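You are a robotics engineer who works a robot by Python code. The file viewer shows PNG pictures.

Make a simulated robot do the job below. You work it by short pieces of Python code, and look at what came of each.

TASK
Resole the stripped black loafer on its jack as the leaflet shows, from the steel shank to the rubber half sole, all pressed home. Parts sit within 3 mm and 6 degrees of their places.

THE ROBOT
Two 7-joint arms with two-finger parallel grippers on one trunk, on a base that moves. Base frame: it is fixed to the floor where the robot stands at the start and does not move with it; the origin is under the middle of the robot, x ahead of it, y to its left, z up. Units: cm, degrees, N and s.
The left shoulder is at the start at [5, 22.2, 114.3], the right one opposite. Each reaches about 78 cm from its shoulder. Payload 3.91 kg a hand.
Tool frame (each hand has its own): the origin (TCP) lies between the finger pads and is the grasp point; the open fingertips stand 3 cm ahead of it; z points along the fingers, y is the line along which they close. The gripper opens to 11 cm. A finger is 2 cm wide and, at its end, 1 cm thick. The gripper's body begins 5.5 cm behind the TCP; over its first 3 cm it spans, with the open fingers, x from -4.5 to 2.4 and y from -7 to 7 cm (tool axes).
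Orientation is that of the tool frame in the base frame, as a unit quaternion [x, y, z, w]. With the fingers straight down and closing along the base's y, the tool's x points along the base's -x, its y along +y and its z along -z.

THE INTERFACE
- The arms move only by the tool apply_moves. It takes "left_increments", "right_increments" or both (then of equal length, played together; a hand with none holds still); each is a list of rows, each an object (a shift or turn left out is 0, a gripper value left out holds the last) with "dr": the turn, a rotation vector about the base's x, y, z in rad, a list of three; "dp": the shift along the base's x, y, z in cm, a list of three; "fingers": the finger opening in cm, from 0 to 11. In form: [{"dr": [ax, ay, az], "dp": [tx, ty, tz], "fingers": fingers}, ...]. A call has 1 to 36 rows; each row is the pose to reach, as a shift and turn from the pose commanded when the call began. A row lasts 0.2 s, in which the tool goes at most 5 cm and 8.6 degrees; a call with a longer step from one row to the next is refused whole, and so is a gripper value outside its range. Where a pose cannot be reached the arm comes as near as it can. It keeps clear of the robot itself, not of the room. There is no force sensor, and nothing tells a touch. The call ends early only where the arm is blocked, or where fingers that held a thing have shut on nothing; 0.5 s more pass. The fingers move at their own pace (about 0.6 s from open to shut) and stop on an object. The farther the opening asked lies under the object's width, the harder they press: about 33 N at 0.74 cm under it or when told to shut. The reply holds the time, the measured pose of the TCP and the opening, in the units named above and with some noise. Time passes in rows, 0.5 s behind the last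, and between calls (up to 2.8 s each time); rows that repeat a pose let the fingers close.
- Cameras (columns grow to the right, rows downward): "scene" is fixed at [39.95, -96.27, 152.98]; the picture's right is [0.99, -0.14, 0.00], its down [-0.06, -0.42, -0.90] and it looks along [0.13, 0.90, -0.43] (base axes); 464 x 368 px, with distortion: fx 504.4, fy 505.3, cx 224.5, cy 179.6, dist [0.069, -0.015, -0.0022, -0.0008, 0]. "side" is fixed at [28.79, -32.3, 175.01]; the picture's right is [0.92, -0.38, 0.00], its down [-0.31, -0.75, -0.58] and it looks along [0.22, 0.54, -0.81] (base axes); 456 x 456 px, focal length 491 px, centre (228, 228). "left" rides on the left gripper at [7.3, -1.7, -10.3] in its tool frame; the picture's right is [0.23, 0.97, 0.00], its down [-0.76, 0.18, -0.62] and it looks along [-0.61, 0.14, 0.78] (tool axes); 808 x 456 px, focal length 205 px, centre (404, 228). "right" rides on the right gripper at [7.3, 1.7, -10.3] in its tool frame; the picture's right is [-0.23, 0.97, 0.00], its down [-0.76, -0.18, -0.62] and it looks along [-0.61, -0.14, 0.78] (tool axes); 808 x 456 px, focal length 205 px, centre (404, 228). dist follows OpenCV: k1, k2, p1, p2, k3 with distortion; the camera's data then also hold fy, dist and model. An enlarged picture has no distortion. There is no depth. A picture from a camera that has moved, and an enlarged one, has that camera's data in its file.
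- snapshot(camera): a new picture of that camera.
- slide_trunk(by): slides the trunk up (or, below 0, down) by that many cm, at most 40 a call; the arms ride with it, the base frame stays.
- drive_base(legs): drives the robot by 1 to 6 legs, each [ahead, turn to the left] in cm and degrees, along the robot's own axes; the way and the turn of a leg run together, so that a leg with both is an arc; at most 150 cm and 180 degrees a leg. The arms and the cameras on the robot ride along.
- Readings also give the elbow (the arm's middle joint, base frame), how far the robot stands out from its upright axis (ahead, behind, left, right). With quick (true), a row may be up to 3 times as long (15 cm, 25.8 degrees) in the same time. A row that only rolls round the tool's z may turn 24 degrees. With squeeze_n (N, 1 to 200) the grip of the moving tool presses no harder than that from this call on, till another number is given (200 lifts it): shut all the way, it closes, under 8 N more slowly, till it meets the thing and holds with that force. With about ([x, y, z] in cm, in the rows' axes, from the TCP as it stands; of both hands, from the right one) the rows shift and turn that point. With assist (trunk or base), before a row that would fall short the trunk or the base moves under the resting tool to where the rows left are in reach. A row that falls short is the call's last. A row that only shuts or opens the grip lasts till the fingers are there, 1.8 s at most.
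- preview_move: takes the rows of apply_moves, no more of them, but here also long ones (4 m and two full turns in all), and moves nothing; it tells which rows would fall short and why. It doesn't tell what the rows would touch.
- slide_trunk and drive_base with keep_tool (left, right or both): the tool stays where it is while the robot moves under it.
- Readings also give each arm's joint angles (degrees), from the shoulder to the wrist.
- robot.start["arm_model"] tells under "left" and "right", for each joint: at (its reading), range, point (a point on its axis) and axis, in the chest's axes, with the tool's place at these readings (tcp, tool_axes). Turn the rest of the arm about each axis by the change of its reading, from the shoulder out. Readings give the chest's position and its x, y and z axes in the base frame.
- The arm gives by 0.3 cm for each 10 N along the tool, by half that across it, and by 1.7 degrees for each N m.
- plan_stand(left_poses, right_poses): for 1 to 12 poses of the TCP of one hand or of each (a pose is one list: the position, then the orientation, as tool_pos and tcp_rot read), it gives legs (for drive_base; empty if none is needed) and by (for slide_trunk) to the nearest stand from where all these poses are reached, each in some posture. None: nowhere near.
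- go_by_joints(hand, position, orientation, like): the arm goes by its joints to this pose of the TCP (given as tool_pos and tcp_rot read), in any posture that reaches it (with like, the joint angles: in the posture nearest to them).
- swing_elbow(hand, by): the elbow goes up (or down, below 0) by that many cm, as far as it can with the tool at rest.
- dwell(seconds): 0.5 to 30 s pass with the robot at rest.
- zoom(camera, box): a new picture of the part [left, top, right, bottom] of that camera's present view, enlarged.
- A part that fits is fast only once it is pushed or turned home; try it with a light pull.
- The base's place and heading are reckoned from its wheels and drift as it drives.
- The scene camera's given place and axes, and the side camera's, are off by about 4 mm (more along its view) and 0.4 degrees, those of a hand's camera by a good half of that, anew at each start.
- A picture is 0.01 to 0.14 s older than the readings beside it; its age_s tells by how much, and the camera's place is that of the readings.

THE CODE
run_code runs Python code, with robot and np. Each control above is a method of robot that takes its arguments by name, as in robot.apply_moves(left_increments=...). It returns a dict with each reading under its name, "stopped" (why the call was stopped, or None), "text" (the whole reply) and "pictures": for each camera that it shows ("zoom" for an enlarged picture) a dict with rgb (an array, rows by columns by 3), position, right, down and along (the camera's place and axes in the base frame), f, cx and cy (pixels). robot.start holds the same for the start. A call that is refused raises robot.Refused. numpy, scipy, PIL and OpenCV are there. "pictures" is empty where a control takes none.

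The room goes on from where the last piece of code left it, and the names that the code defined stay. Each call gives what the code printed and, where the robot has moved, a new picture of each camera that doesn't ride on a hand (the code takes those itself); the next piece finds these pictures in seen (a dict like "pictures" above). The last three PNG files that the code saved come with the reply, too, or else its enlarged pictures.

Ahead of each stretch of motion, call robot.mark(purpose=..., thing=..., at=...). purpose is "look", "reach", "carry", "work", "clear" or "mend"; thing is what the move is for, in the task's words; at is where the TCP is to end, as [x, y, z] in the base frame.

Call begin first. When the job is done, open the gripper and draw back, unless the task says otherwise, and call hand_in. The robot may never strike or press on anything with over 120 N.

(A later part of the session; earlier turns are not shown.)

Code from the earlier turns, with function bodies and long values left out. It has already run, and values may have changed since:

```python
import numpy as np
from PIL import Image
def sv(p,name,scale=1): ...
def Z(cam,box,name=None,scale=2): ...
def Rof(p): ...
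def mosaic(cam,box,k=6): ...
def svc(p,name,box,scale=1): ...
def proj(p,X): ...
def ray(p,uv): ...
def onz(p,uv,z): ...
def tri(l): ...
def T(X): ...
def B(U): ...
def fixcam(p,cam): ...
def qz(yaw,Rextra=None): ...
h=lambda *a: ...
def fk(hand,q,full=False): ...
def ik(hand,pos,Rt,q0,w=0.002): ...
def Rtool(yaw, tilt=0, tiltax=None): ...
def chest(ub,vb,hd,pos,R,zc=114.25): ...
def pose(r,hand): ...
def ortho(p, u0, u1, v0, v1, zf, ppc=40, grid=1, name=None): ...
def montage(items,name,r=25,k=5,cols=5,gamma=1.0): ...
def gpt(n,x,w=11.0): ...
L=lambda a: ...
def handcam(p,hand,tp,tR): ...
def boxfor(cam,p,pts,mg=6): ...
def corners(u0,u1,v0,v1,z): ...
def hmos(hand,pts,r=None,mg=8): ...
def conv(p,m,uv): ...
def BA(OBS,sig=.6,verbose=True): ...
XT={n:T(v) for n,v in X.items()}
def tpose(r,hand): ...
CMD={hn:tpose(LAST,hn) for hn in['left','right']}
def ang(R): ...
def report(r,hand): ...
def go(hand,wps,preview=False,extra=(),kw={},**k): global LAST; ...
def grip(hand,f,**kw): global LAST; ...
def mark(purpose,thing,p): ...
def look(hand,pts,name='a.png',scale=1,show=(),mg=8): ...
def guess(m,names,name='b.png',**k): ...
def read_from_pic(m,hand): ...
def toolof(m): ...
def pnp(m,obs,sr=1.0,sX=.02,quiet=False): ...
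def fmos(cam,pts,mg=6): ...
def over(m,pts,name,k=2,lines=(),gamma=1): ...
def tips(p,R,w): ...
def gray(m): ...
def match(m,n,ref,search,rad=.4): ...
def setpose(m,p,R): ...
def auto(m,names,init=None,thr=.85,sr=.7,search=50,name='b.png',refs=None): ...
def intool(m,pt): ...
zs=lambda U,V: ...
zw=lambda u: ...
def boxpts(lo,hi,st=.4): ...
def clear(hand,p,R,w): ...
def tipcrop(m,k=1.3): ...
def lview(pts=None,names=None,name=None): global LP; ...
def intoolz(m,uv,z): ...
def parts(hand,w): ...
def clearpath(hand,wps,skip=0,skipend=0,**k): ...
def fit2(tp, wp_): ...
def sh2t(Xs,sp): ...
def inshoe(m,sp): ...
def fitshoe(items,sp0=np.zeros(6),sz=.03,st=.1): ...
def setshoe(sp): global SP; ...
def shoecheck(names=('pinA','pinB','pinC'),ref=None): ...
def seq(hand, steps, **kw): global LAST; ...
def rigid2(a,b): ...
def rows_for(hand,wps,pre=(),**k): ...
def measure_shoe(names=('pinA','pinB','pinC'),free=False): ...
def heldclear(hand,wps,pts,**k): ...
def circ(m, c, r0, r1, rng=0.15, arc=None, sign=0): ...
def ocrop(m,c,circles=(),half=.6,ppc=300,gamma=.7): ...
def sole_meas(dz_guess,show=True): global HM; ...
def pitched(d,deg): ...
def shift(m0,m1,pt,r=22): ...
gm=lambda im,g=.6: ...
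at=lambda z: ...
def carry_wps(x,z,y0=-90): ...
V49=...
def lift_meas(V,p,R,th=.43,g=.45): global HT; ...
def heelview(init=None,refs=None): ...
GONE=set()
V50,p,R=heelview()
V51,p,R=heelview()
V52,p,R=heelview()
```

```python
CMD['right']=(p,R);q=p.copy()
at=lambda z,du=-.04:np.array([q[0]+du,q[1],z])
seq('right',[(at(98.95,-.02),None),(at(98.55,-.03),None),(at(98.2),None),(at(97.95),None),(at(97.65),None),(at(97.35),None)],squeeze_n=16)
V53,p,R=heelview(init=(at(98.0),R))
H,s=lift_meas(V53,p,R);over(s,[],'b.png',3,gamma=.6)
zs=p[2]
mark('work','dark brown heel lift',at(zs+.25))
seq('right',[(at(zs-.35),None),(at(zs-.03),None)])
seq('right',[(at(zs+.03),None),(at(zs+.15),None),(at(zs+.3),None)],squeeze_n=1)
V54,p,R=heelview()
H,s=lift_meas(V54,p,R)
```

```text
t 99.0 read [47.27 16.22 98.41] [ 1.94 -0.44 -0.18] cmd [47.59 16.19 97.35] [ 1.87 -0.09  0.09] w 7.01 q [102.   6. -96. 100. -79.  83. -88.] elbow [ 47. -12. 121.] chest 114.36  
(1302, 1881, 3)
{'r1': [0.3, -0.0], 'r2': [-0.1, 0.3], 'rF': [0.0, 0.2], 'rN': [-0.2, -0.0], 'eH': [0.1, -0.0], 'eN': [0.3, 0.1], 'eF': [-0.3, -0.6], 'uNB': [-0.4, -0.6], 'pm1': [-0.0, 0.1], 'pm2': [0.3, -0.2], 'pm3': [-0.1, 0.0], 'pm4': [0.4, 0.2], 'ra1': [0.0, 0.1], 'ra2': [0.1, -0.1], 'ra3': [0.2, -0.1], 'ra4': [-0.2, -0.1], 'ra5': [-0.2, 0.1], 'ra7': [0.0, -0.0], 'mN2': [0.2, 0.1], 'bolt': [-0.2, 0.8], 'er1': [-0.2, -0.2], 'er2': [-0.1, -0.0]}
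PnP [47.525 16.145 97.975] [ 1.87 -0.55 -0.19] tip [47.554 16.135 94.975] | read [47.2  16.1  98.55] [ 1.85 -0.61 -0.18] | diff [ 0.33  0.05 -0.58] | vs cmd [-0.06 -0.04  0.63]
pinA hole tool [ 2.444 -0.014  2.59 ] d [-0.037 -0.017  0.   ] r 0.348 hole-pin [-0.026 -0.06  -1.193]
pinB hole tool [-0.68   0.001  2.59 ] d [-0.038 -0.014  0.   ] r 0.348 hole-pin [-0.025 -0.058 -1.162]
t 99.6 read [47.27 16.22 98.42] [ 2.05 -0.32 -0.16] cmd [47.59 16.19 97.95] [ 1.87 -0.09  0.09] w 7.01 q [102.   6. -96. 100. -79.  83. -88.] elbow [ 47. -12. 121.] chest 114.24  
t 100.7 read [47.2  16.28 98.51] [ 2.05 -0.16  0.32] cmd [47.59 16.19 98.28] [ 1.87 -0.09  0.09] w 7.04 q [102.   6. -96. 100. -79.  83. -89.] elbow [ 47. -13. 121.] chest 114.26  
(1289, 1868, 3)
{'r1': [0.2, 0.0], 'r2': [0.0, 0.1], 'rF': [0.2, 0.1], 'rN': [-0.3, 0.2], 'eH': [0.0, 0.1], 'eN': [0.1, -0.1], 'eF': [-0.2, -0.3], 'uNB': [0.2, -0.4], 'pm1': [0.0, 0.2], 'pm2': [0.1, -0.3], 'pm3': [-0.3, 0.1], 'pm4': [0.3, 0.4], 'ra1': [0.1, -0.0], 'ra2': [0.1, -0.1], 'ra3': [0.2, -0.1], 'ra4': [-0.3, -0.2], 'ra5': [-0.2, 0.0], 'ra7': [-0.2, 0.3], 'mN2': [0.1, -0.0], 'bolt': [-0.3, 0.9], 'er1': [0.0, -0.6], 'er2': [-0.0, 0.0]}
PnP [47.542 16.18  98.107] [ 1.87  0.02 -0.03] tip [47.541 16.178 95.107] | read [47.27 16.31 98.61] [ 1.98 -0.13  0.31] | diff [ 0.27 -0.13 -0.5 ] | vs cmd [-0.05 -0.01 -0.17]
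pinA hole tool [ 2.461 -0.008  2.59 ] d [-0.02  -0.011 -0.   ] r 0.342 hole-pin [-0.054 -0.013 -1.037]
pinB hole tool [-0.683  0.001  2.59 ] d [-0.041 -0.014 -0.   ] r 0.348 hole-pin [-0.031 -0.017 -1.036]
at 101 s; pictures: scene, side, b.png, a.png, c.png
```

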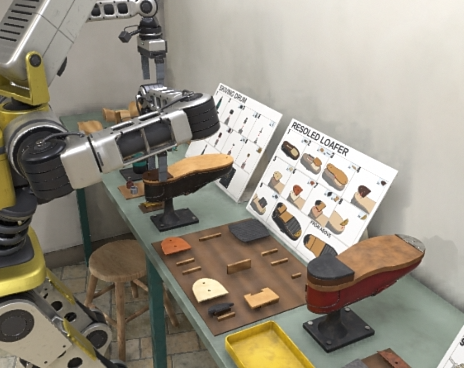

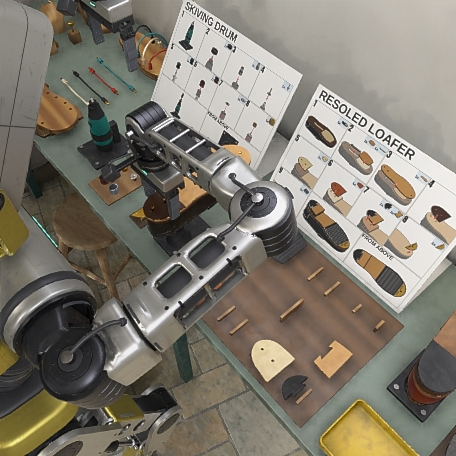

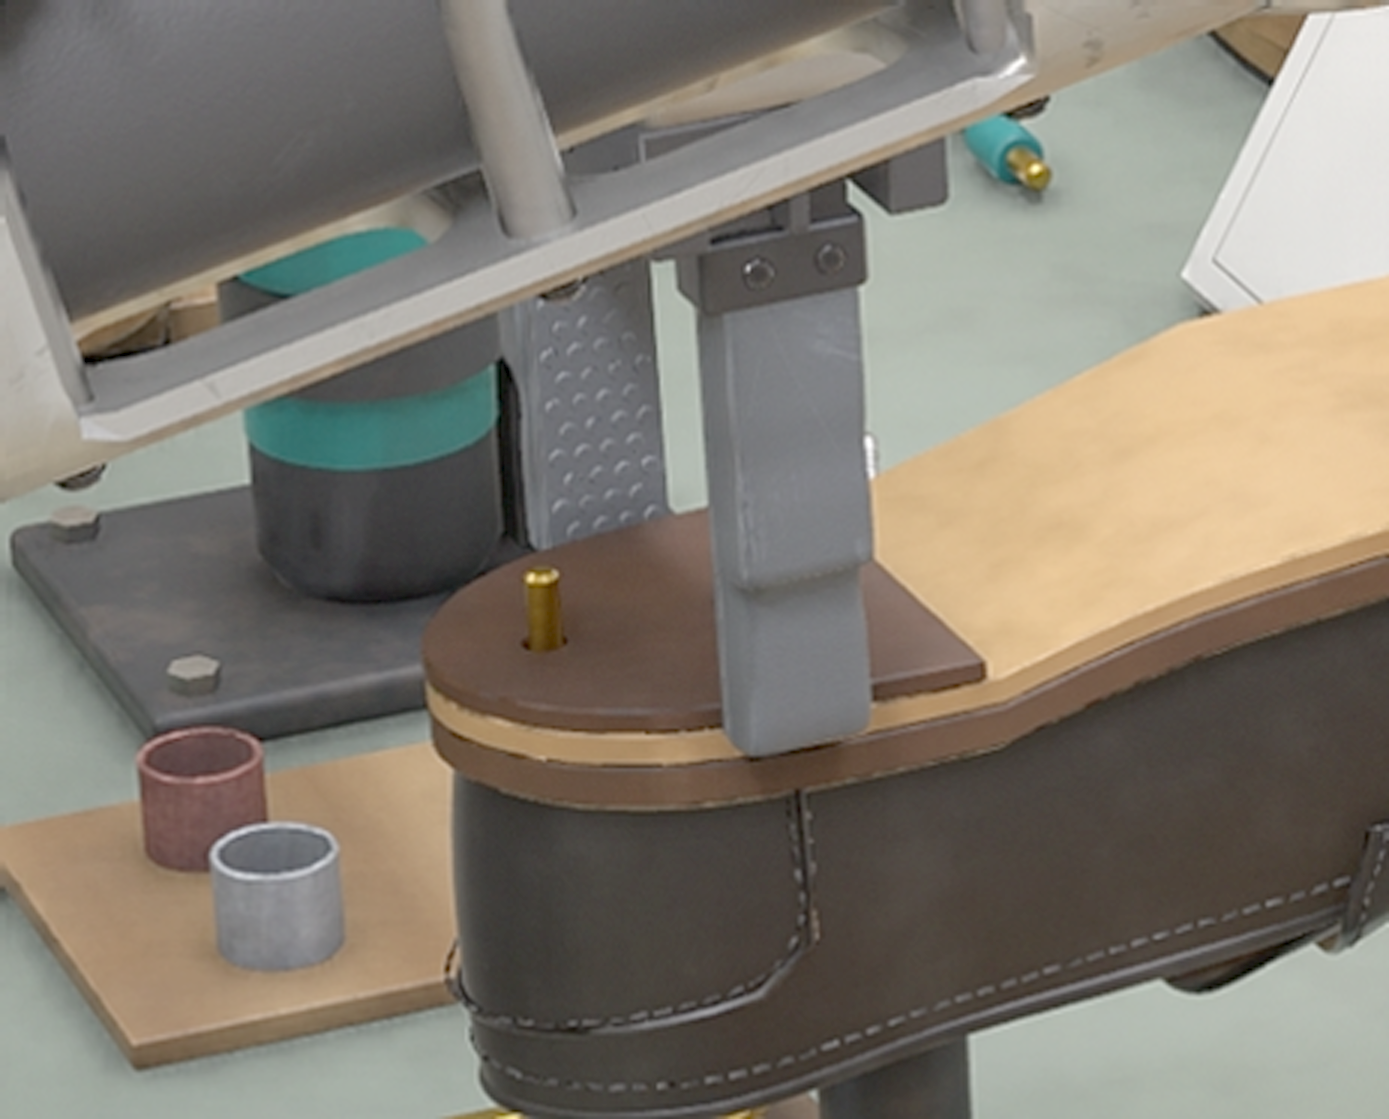

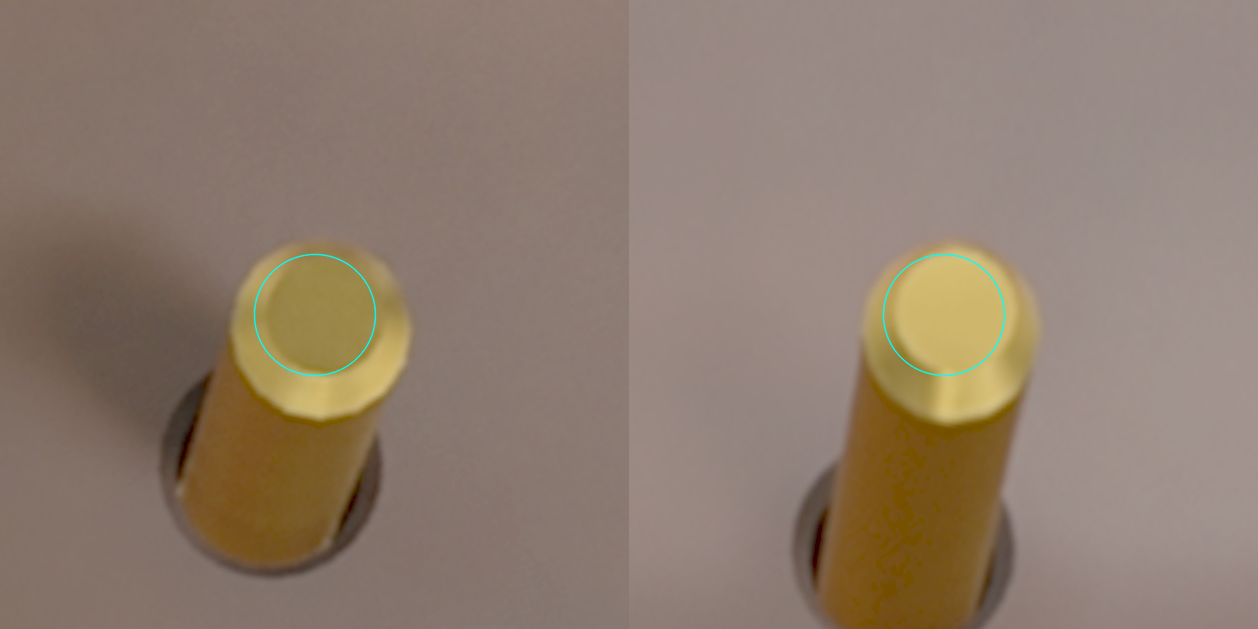

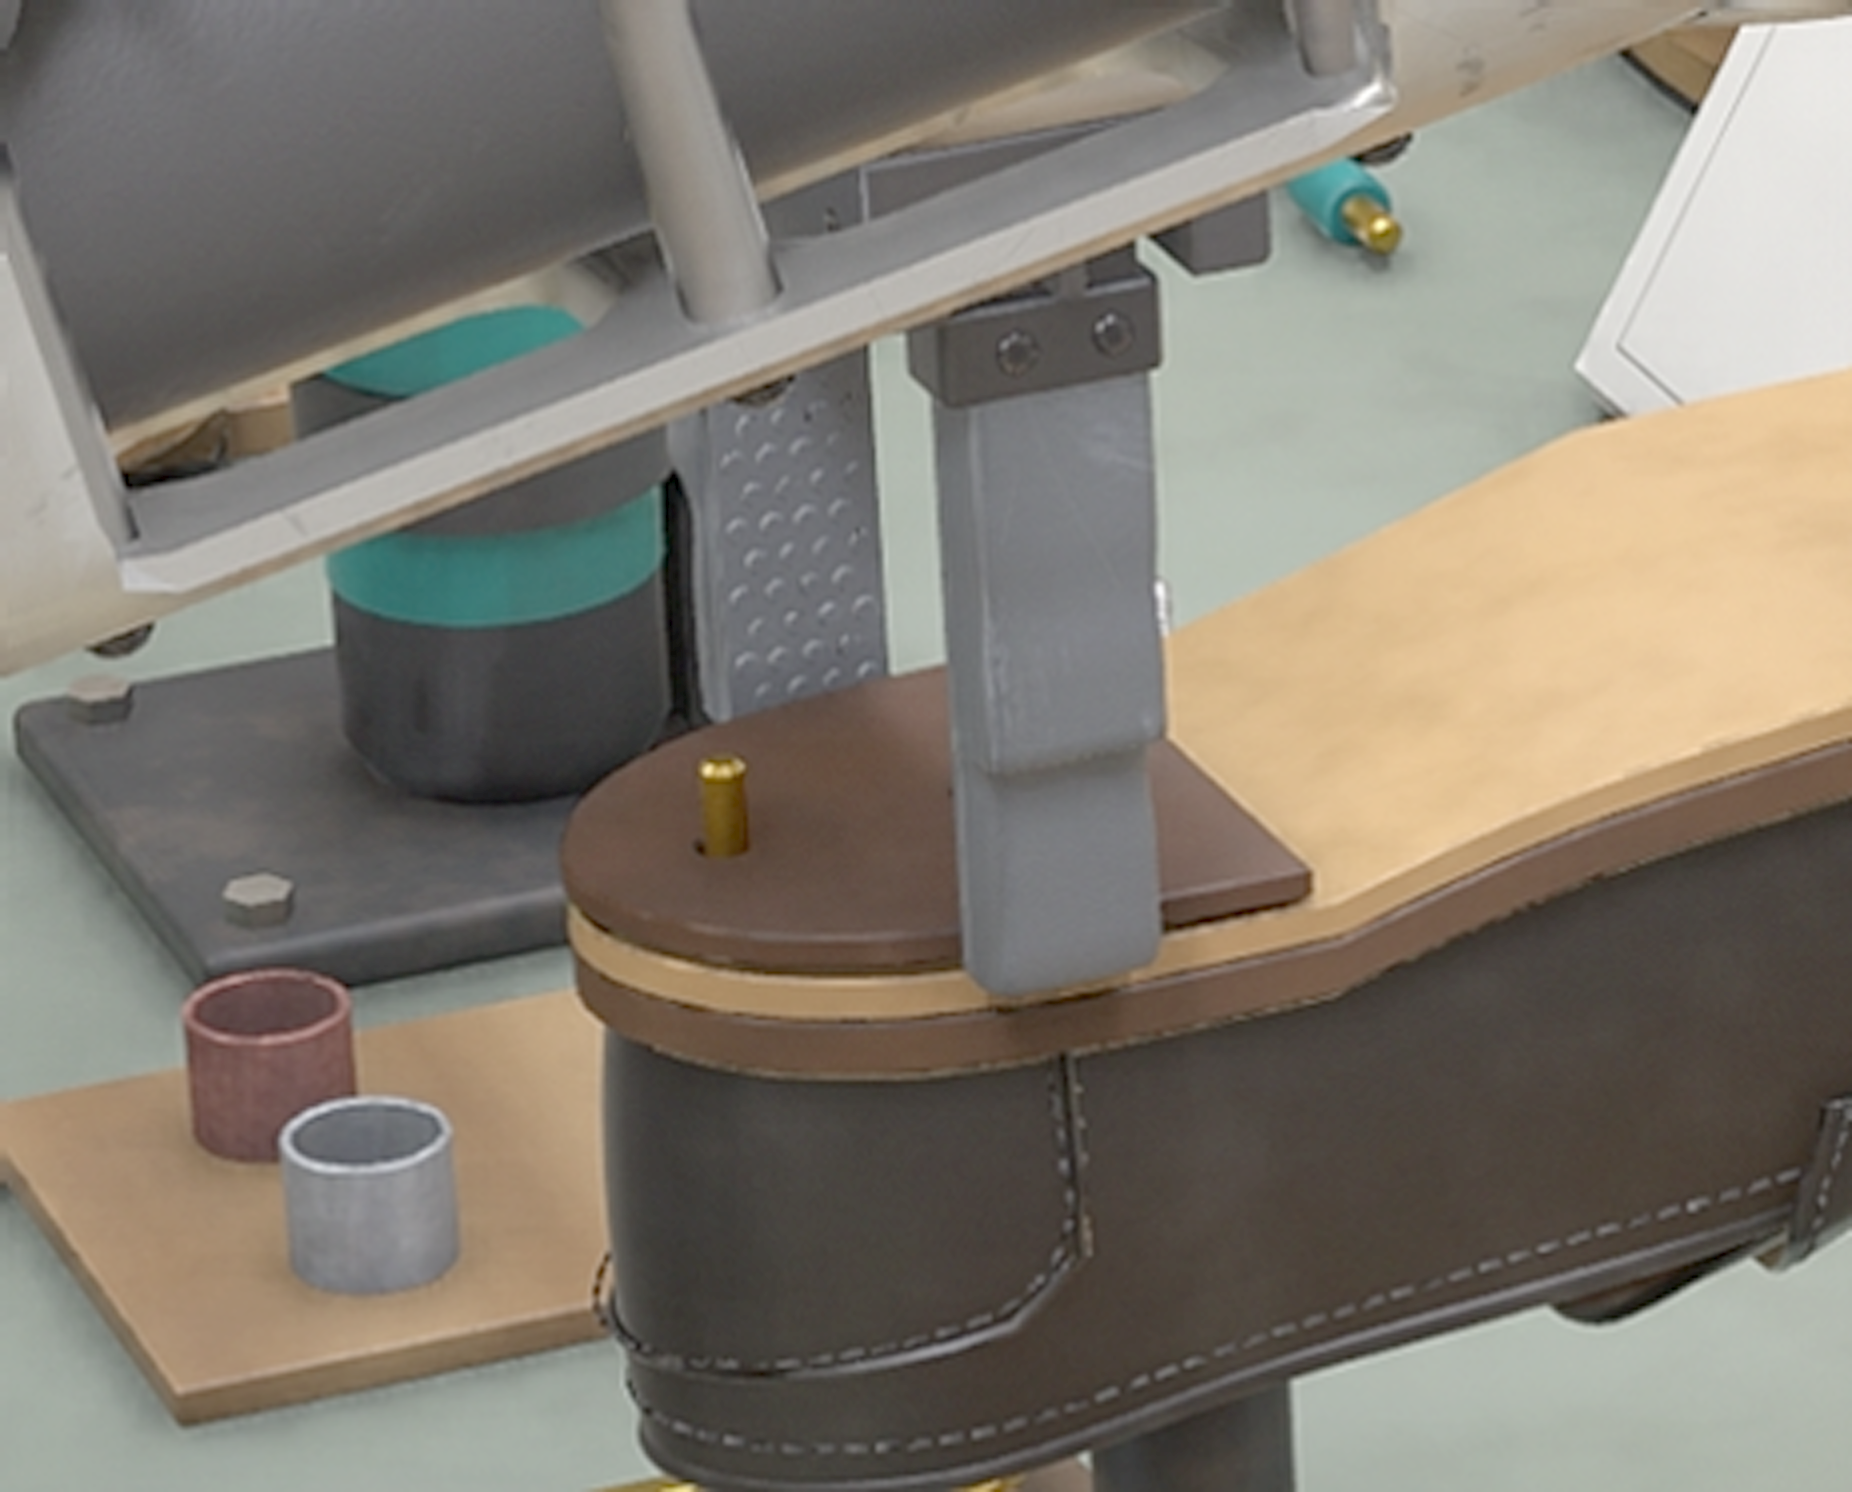

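```python
CMD['right']=(np.array([p[0],p[1],98.2]),R);q=p.copy()
at=lambda z,du=0:np.array([q[0]+du,q[1],z])
def toppress(thing,ztop,wopen,wn,over_=.95,du=0):
    zc=ztop+3.08;z0=CMD['right'][0][2]
    mark('work',thing,at(zc,du))
    seq('right',[(at(z0),wopen),(at(zc+.15,du*.3),None),(at(zc+.5,du*.7),None),(at(zc+.6,du),wn),(at(zc+.55,du),None),(at(zc+.35,du),None),(at(zc+.05,du),None),(at(zc-.3,du),None),(at(zc-.65,du),None),(at(zc-over_,du),None)],squeeze_n=200)
    return zc
zc=toppress('dark brown heel lift',95.36,7.8,3.6)
V55,p,R=heelview(init=(at(zc),R))
s=fmos('scene',corners(42,53,11,21,94)+corners(42,53,11,21,99));over(s,[],'c.png',3,gamma=.6)
def pins(V,upd=True):
    ims=[]
    for n in ('pinA','pinB'):
        c=XT[n]-[0,0,.075];cc,rr,sc_=circ(V,c,.24,.255,rng=.12,arc=(-100,100));c2,r2,_=circ(V,cc+[0,0,.075],.165,.18,rng=.03);print(n,(cc-c).round(3),round(rr,3),(c2-XT[n]).round(3),round(r2,3));ims.append(ocrop(V,c,[(cc,rr,(0,255,255))]))
        if upd: XT[n]=(cc+[0,0,.075]+c2)/2
    Image.fromarray(np.hstack(ims)).save('a.png')
pins(V55,False)
```

```text
t 103.1 read [47.33 16.27 98.74] [ 1.81 -0.13  0.1 ] cmd [47.54 16.18 97.49] [ 1.87  0.02 -0.03] w 3.57 q [102.   6. -96.  99. -79.  84. -89.] elbow [ 47. -12. 121.] chest 114.41  
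(1284, 1857, 3)
{'r1': [0.2, 0.1], 'r2': [-0.0, 0.1], 'rF': [0.0, 0.3], 'rN': [0.1, 0.5], 'eH': [0.0, 0.1], 'eN': [0.2, 0.1], 'eF': [-0.1, -0.4], 'pm1': [0.1, 0.0], 'pm2': [0.2, -0.1], 'pm3': [-0.4, -0.0], 'pm4': [0.1, 0.1], 'ra1': [-0.1, -0.1], 'ra2': [0.1, 0.0], 'ra3': [-0.0, -0.0], 'ra4': [-0.3, -0.2], 'ra5': [-0.1, -0.1], 'ra7': [-0.1, 0.0], 'mN2': [0.2, -0.4], 'bolt': [-0.2, 0.7], 'er1': [-0.1, -0.4], 'er2': [0.0, 0.0]}
PnP [47.558 16.172 98.41 ] [ 1.82 -0.17 -0.  ] tip [47.567 16.172 95.41 ] | read [47.32 16.29 98.78] [ 1.76 -0.3  -0.06] | diff [ 0.24 -0.12 -0.37] | vs cmd [ 0.02 -0.01  0.92]
pinA [-0.006 -0.021  0.   ] 0.259 [ 0.006 -0.021  0.   ] 0.171
pinB [0.015 0.009 0.   ] 0.231 [ 0.015 -0.027  0.   ] 0.175
at 103 s; pictures: scene, side, c.png, a.png
```

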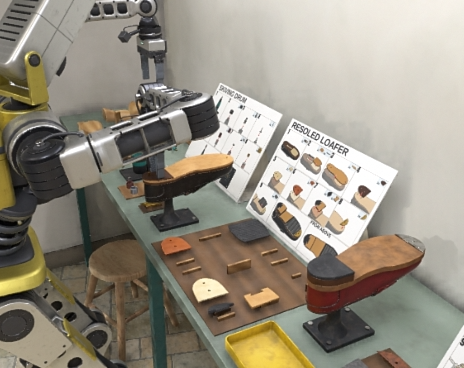

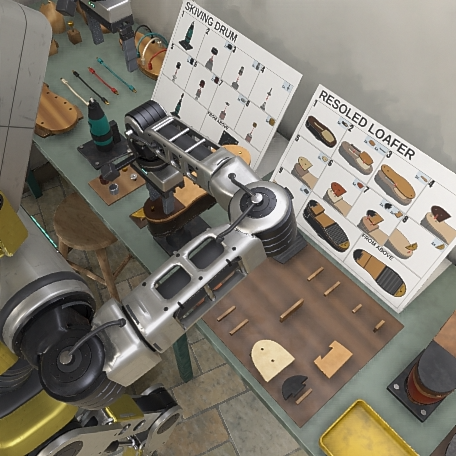

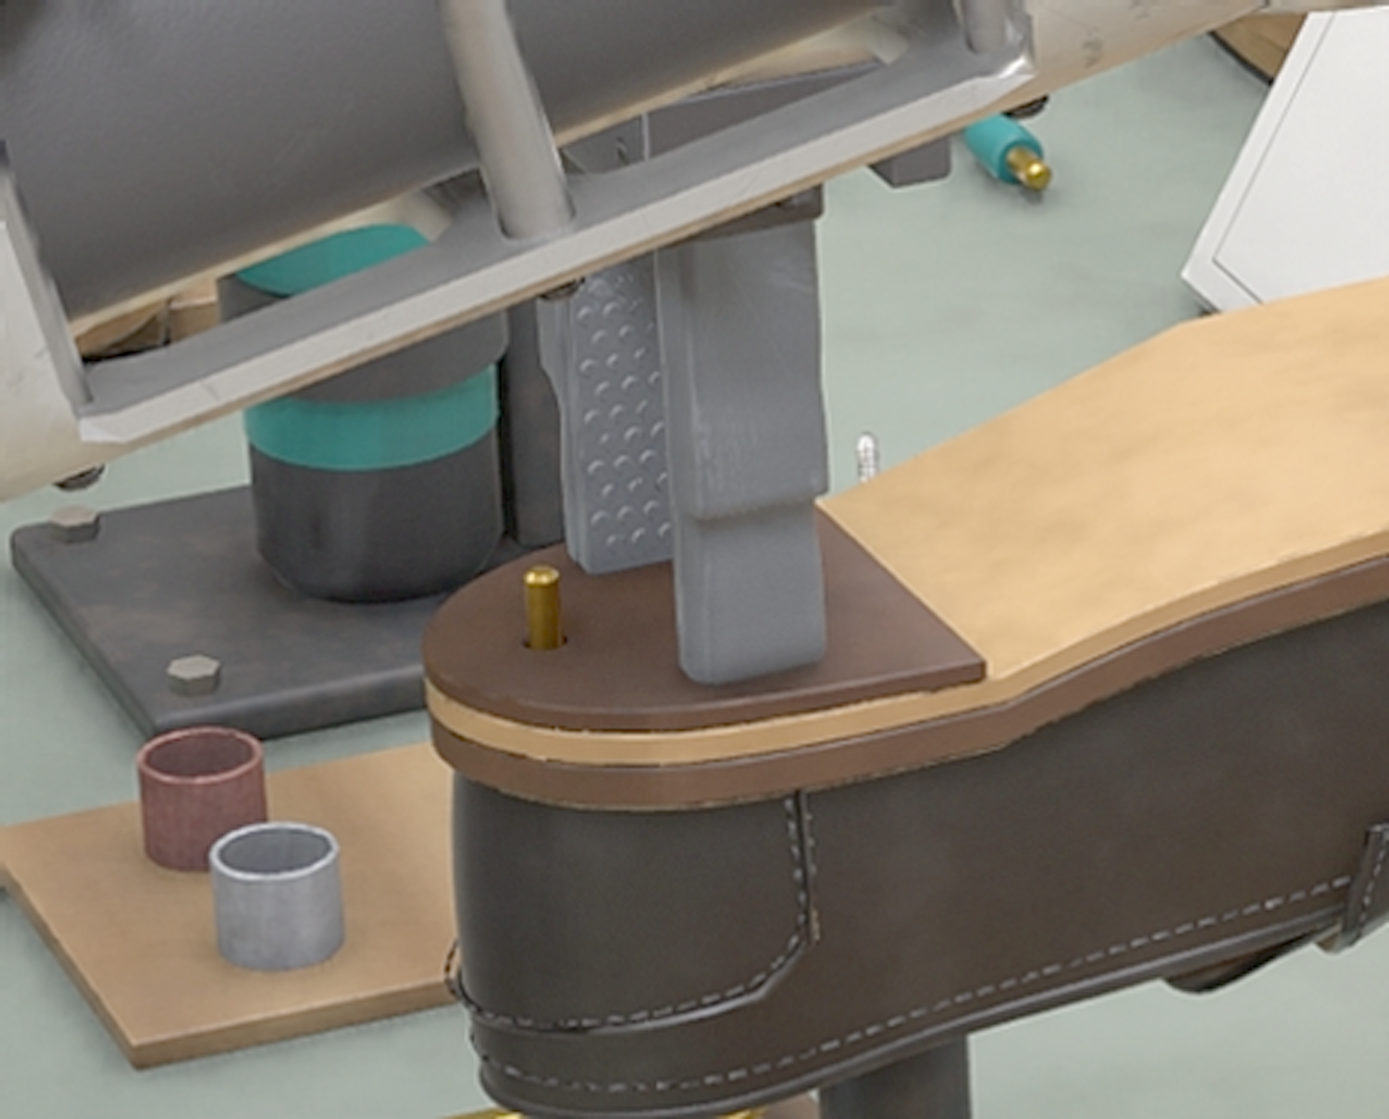

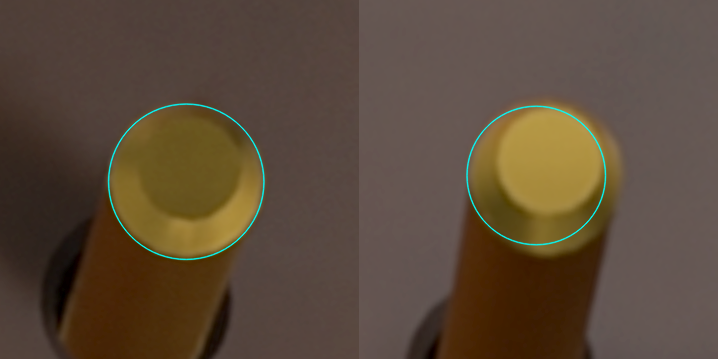

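```python
XT['pinA']=XT['pinA']+[.006,-.021,0];XT['pinB']=XT['pinB']+[.015,-.027,0]
wps=[(np.array([47.5,15.2,102.3]),Rtool(0),4.5),(np.array([47.0,2.0,101.5]),Rtool(-30),8.4),(np.array([46.4,-17.8,92.5]),Rtool(-86),8.4),(np.array([46.4,-18.7,87.3]),Rtool(-91.8),8.4)]
pre=(.5,1.1,2.2)
clearpath('right',wps,pre=pre)
r=go('right',wps,preview=True,pre=pre)
if 'every row is in reach' in r['text']:
    mark('reach','cream heel lift',[46.34,-18.86,83.85])
    go('right',wps,pre=pre,kw=dict(squeeze_n=200))
    V56=look('right',corners(40,72,-31,-4,81),name='a.png')
    p,R=auto(V56,['tFB','tNB','tFF','tNF','cF','cN','c1','c2','qF','qN','qnF','qnN','mFR','mNR','x1','x2','x3','x4'],search=50,sr=.05)
```

```text
{'body': 6.79, 'blk': 7.29, 'cam': 11.98, 'carr': 5.59, 'wrist': 16.29} fingers [ 0.   0.   0.1  0.5  1.9  2.3  2.1  3.2  5.7  8.6 11.6 14.6 17.8 21.  24.1 27.2 29.2 29.9 30.2]
19 every row is in reach
t 107.3 read [ 45.98 -18.64  87.49] [-91.92  -0.03   0.16] cmd [ 46.4 -18.7  87.3] [-91.8   0.   -0. ] w 8.36 q [  98.   74. -116.  126.  -99.   74.  -34.] elbow [ 28. -40. 115.] chest 114.3  
(1694, 3638, 3)
{'tFB': [-2.1, 0.6], 'cF': [-0.6, -0.4], 'cN': [-0.8, 0.1], 'c1': [0.8, -2.4], 'c2': [-0.6, -0.2], 'qF': [2.8, -0.8], 'qN': [2.9, 1.0], 'mFR': [1.6, 1.2], 'x3': [-0.7, 0.2]}
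PnP [ 46.208 -18.89   87.06 ] [-91.76   0.09   0.06] tip [ 46.204 -18.887  84.06 ] | read [ 45.93 -18.53  87.63] [-91.93  -0.03   0.07] | diff [ 0.28 -0.36 -0.57] | vs cmd [-0.19 -0.19 -0.24]
at 107 s; pictures: scene, side, a.png, b.png
```

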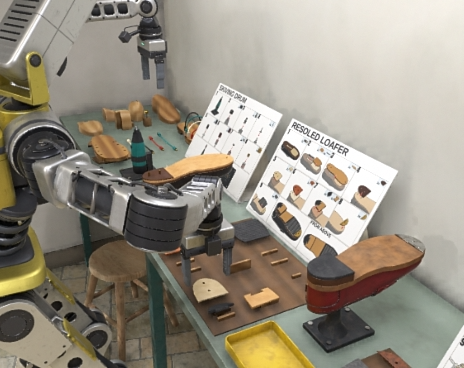

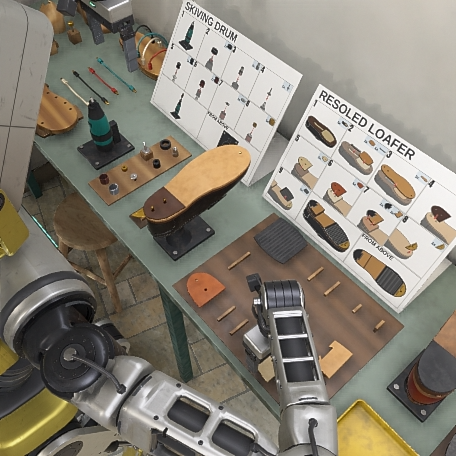

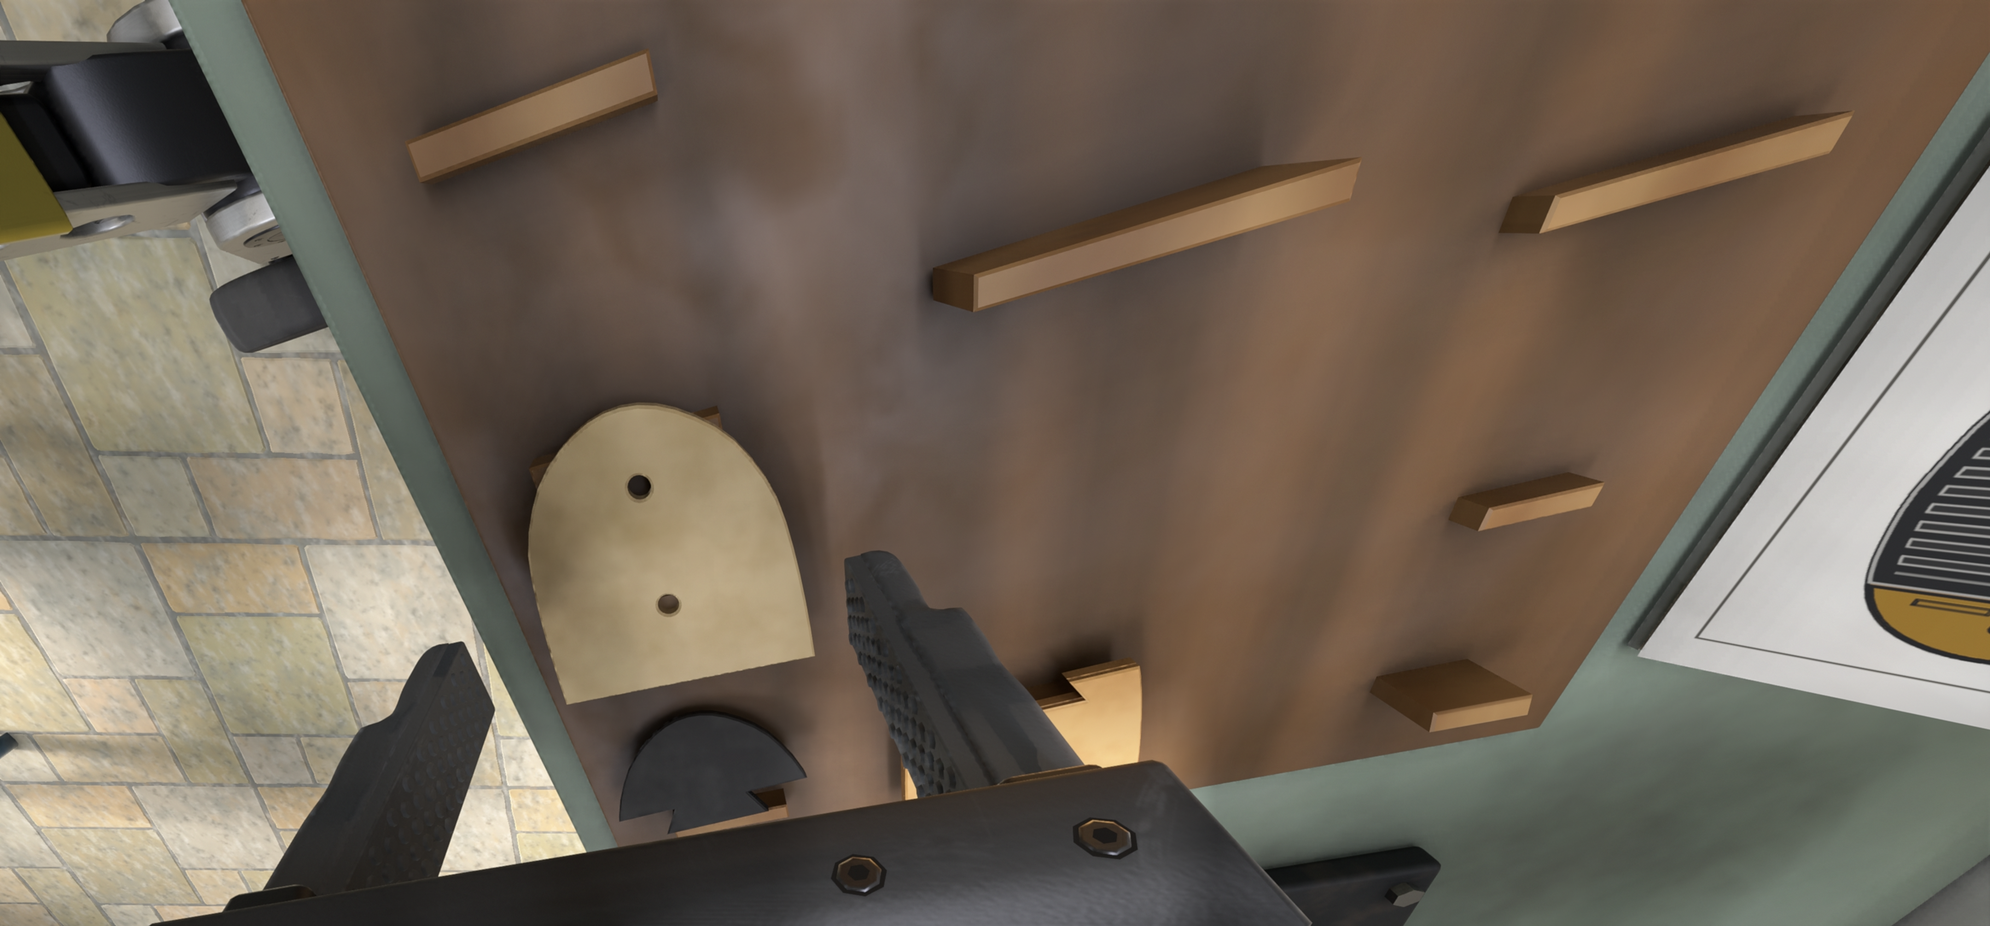

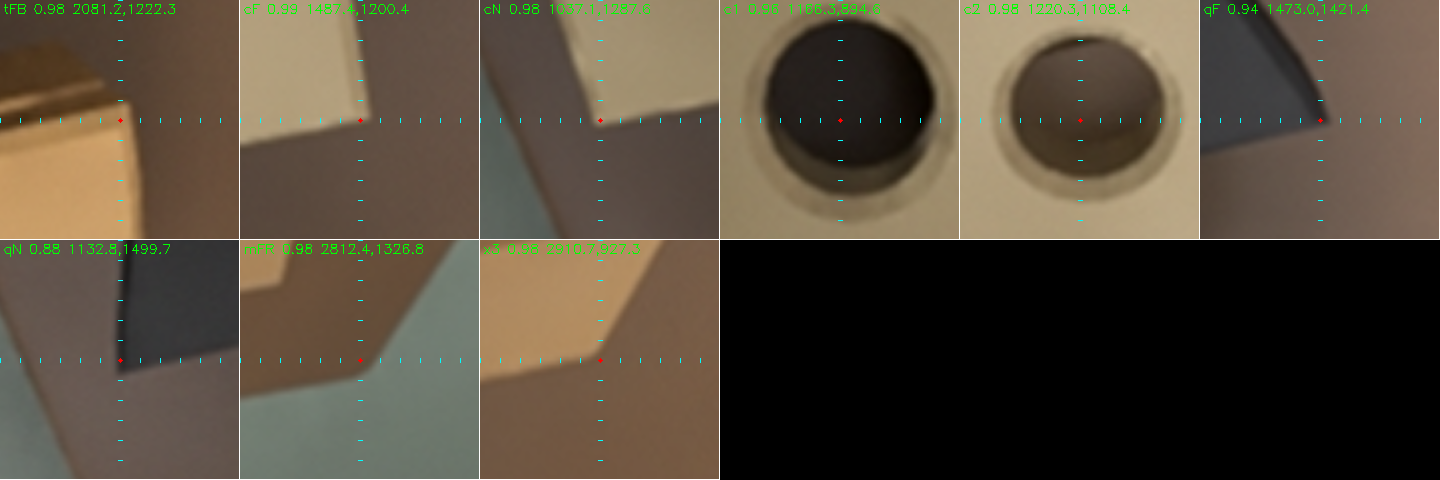

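```python
CMD['right']=(p,R)
def holes_on_mat(V,names,z=81.25):
    cs=[]
    for n in names:
        c=XT[n].copy();c[2]=z
        cc,rr,sc_=circ(V,c,.34,.355,rng=.12);c3,r3,_=circ(V,cc-[0,0,.06],.28,.29,rng=.1,sign=1);cs.append(cc);print(n,cc.round(3),round(rr,3),c3.round(3),round(r3,3))
    d=cs[1]-cs[0];print('spacing',np.linalg.norm(d).round(3),'yaw',np.degrees(np.arctan2(d[1],d[0])).round(2))
    return cs,np.degrees(np.arctan2(d[1],d[0]))
cs,yw=holes_on_mat(V56,('c1','c2'))
k=3638/1990
for n,uv,z in [('rb1',(418,162),80.8),('rb2',(650,75),80.8),('rb3',(935,285),79.85),('rb4',(1548,214),80.8)]:
    XT[n]=T(onz(V56,np.array(uv,float)*k,z));V56['obs'][n]=0
XT['c1'],XT['c2']=cs
for n in V56['obs']: V56['obs'][n]=proj(V56,B(XT[n]))
g=cs[1]+(cs[0]-cs[1])/3.123*.645;g[2]=83.88
if abs(yw+91.8)<.7:
    go('right',[(g+[-.02,0,0],Rtool(yw),7.9)],v=3)
    V57=look('right',corners(40,70,-29,-7,81),name=None)
    p,R=auto(V57,list(V56['obs']),refs=[V56],search=30,sr=.1,name=None)
    s=fmos('scene',corners(41,60,-30,-14,81)+corners(41,52,-23,-14,84));over(s,[],'c.png',2.7,gamma=.7)
    holes_on_mat(V57,('c1','c2'));print(g)
```

```text
c1 [ 46.452 -16.394  81.25 ] 0.331 [ 46.454 -16.359  81.19 ] 0.28
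c2 [ 46.344 -19.498  81.25 ] 0.331 [ 46.352 -19.475  81.19 ] 0.283
spacing 3.105 yaw -91.98
t 108.4 read [ 46.33 -18.64  84.49] [-91.83  -0.38  -0.15] cmd [ 46.35 -18.86  83.88] [-91.98   0.    -0.  ] w 7.87 q [  94.   72. -118.  124. -104.   69.  -33.] elbow [ 29. -39. 114.] chest 114.3  
(1757, 3657, 3)
{'tFB': [-0.5, -0.4], 'cF': [-0.3, 0.0], 'cN': [0.4, 0.2], 'c1': [0.5, 0.1], 'c2': [-0.0, 0.1], 'x3': [0.4, -0.1], 'rb1': [-0.9, -0.2], 'rb2': [-0.0, -0.3], 'rb3': [1.3, 0.5], 'rb4': [-0.7, 0.1]}
PnP [ 46.438 -18.919  84.005] [-91.97  -0.3   -0.11] tip [ 46.454 -18.925  81.006] | read [ 46.1  -18.51  84.53] [-91.89  -0.27  -0.24] | diff [ 0.33 -0.41 -0.53] | vs cmd [ 0.09 -0.06  0.13]
c1 [ 46.455 -16.364  81.25 ] 0.347 [ 46.454 -16.365  81.19 ] 0.283
c2 [ 46.341 -19.501  81.25 ] 0.331 [ 46.352 -19.478  81.19 ] 0.283
spacing 3.139 yaw -92.07
[ 46.36654743 -18.85698648  83.88      ]
at 108 s; pictures: scene, side, c.png
```

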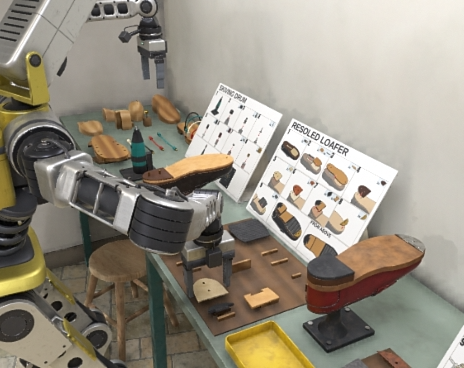

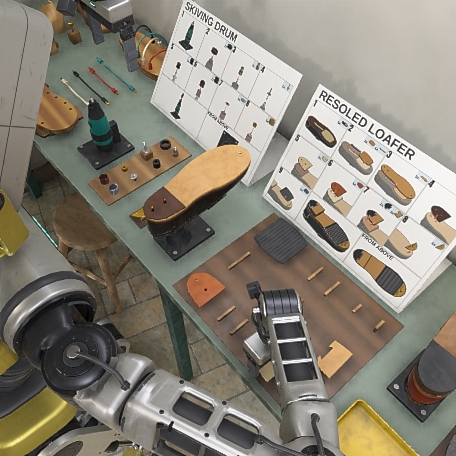

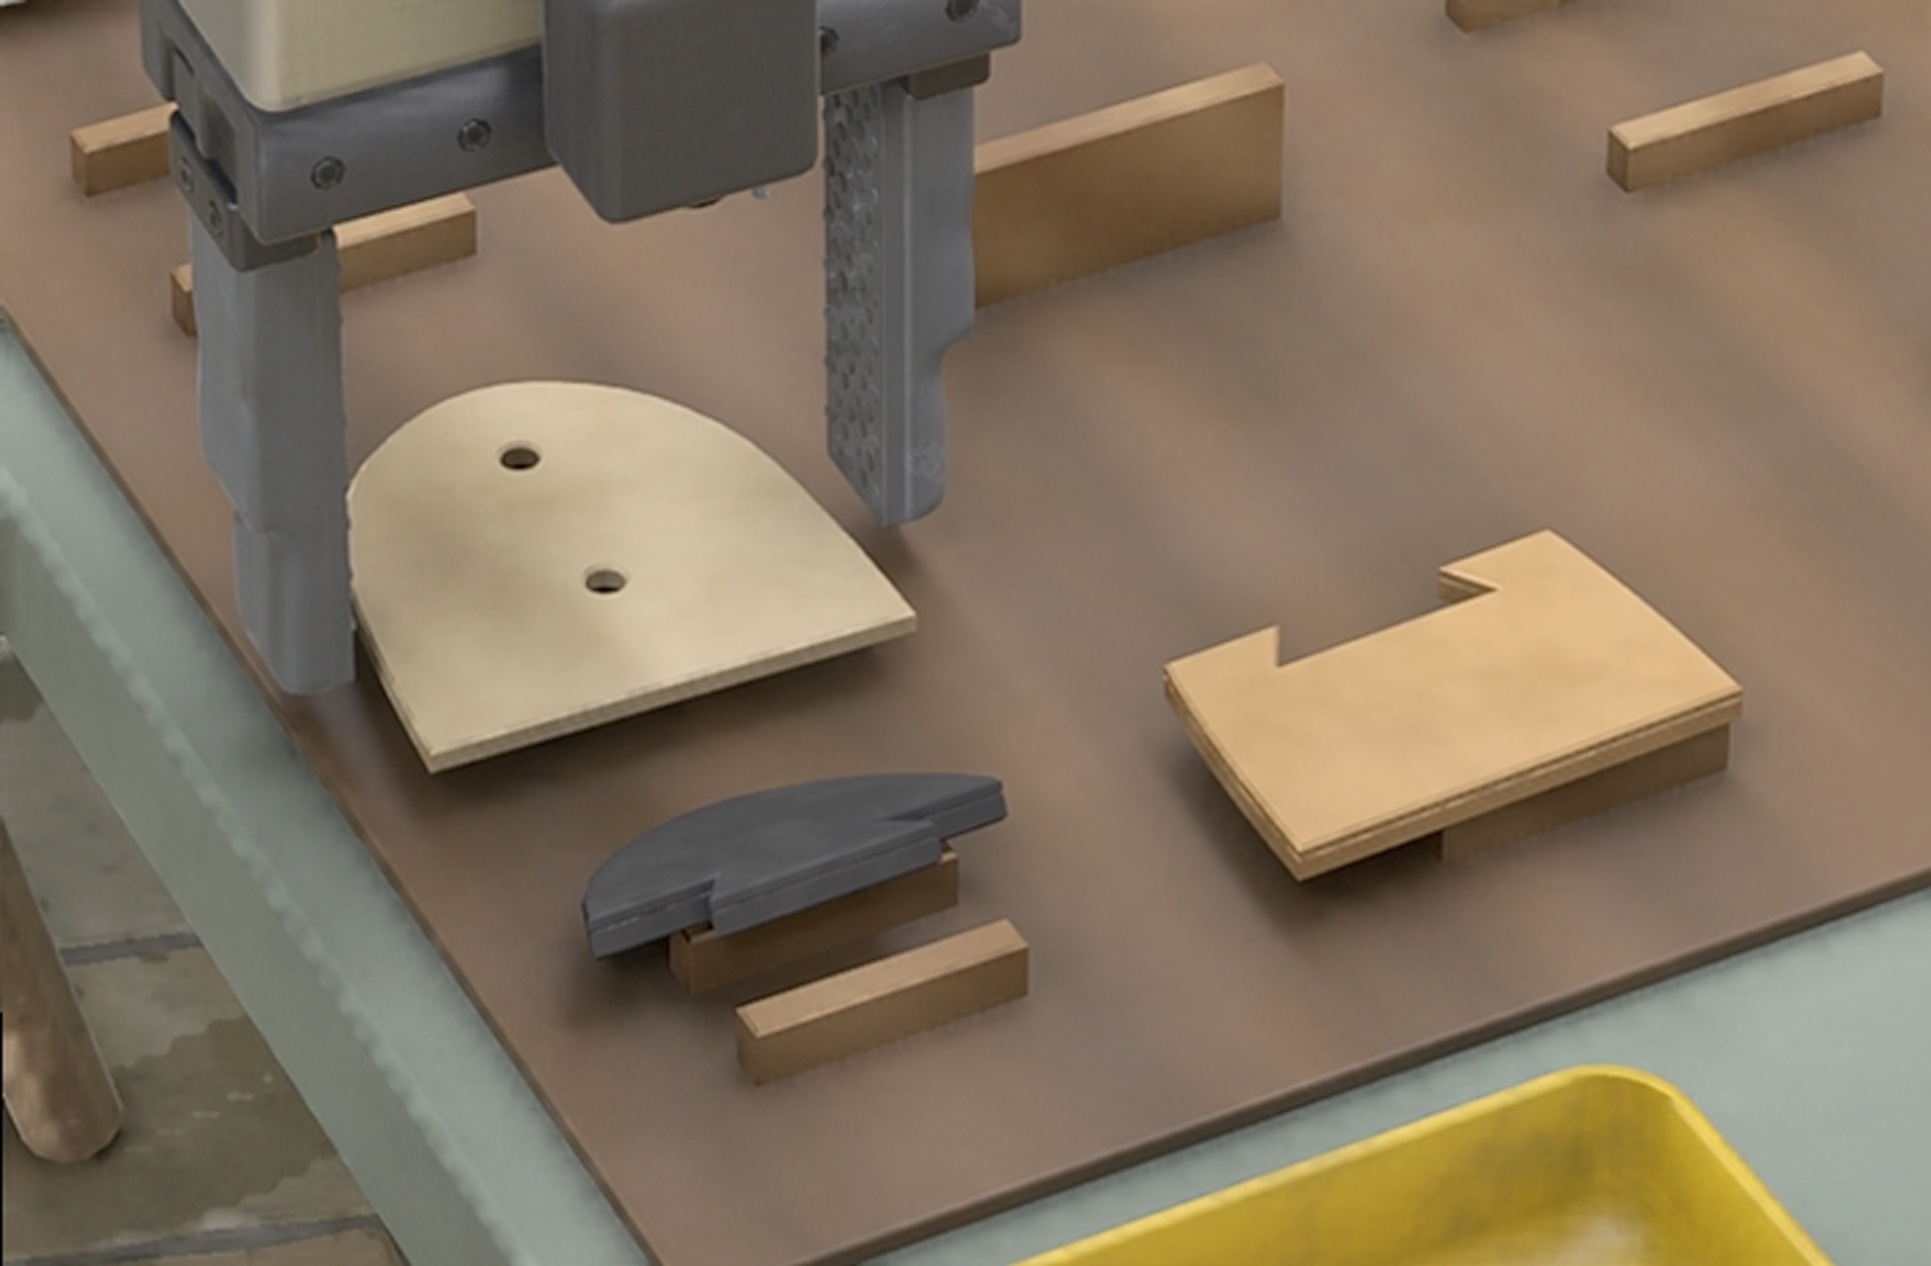

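```python
CMD['right']=(p,R);S57=s
g=np.array([46.38,-18.90,83.83])
seq('right',[(g,0),(g,0)],squeeze_n=10)
V58=look('right',corners(40,70,-29,-7,81),name='a.png')
p,R=auto(V58,['tFB','x3','rb1','rb2','rb3','rb4'],refs=[V57],search=30,sr=.1,name=None)
def holes_tool(V,p,R,H0):
    H=[]
    for h in H0:
        c=p+R@h-[0,0,.06];c3,r3,_=circ(V,c,.28,.29,rng=.15,sign=1);H.append(R.T@(c3+[0,0,.06]-p));print(H[-1].round(3),round(r3,3))
    H=np.array(H);print('spacing',np.linalg.norm(H[0]-H[1]));return H
HT=holes_tool(V58,p,R,[R.T@(XT[n]-p) for n in('c1','c2')])
```

```text
t 109.3 read [ 46.25 -18.52  84.25] [-91.83  -0.38  -0.15] cmd [ 46.38 -18.9   83.83] [-91.97  -0.3   -0.11] w 6.95 q [  93.   72. -118.  124. -104.   69.  -33.] elbow [ 29. -39. 114.] chest 114.3  
(1771, 3659, 3)
{'tFB': [0.0, -0.1], 'x3': [0.1, 0.0], 'rb1': [-0.0, 0.0], 'rb2': [-0.0, -0.0], 'rb3': [0.0, -0.1], 'rb4': [-0.1, 0.1]}
PnP [ 46.414 -18.921  83.829] [-91.98  -0.3   -0.11] tip [ 46.43  -18.927  80.829] | read [ 46.22 -18.65  84.28] [-91.87  -0.48  -0.15] | diff [ 0.2  -0.28 -0.45] | vs cmd [ 0.03 -0.02 -0.  ]
[ 2.578 -0.011  2.574] 0.283
[-0.536  0.01   2.58 ] 0.283
spacing 3.113717765626505
at 109 s; pictures: scene, side, a.png
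```

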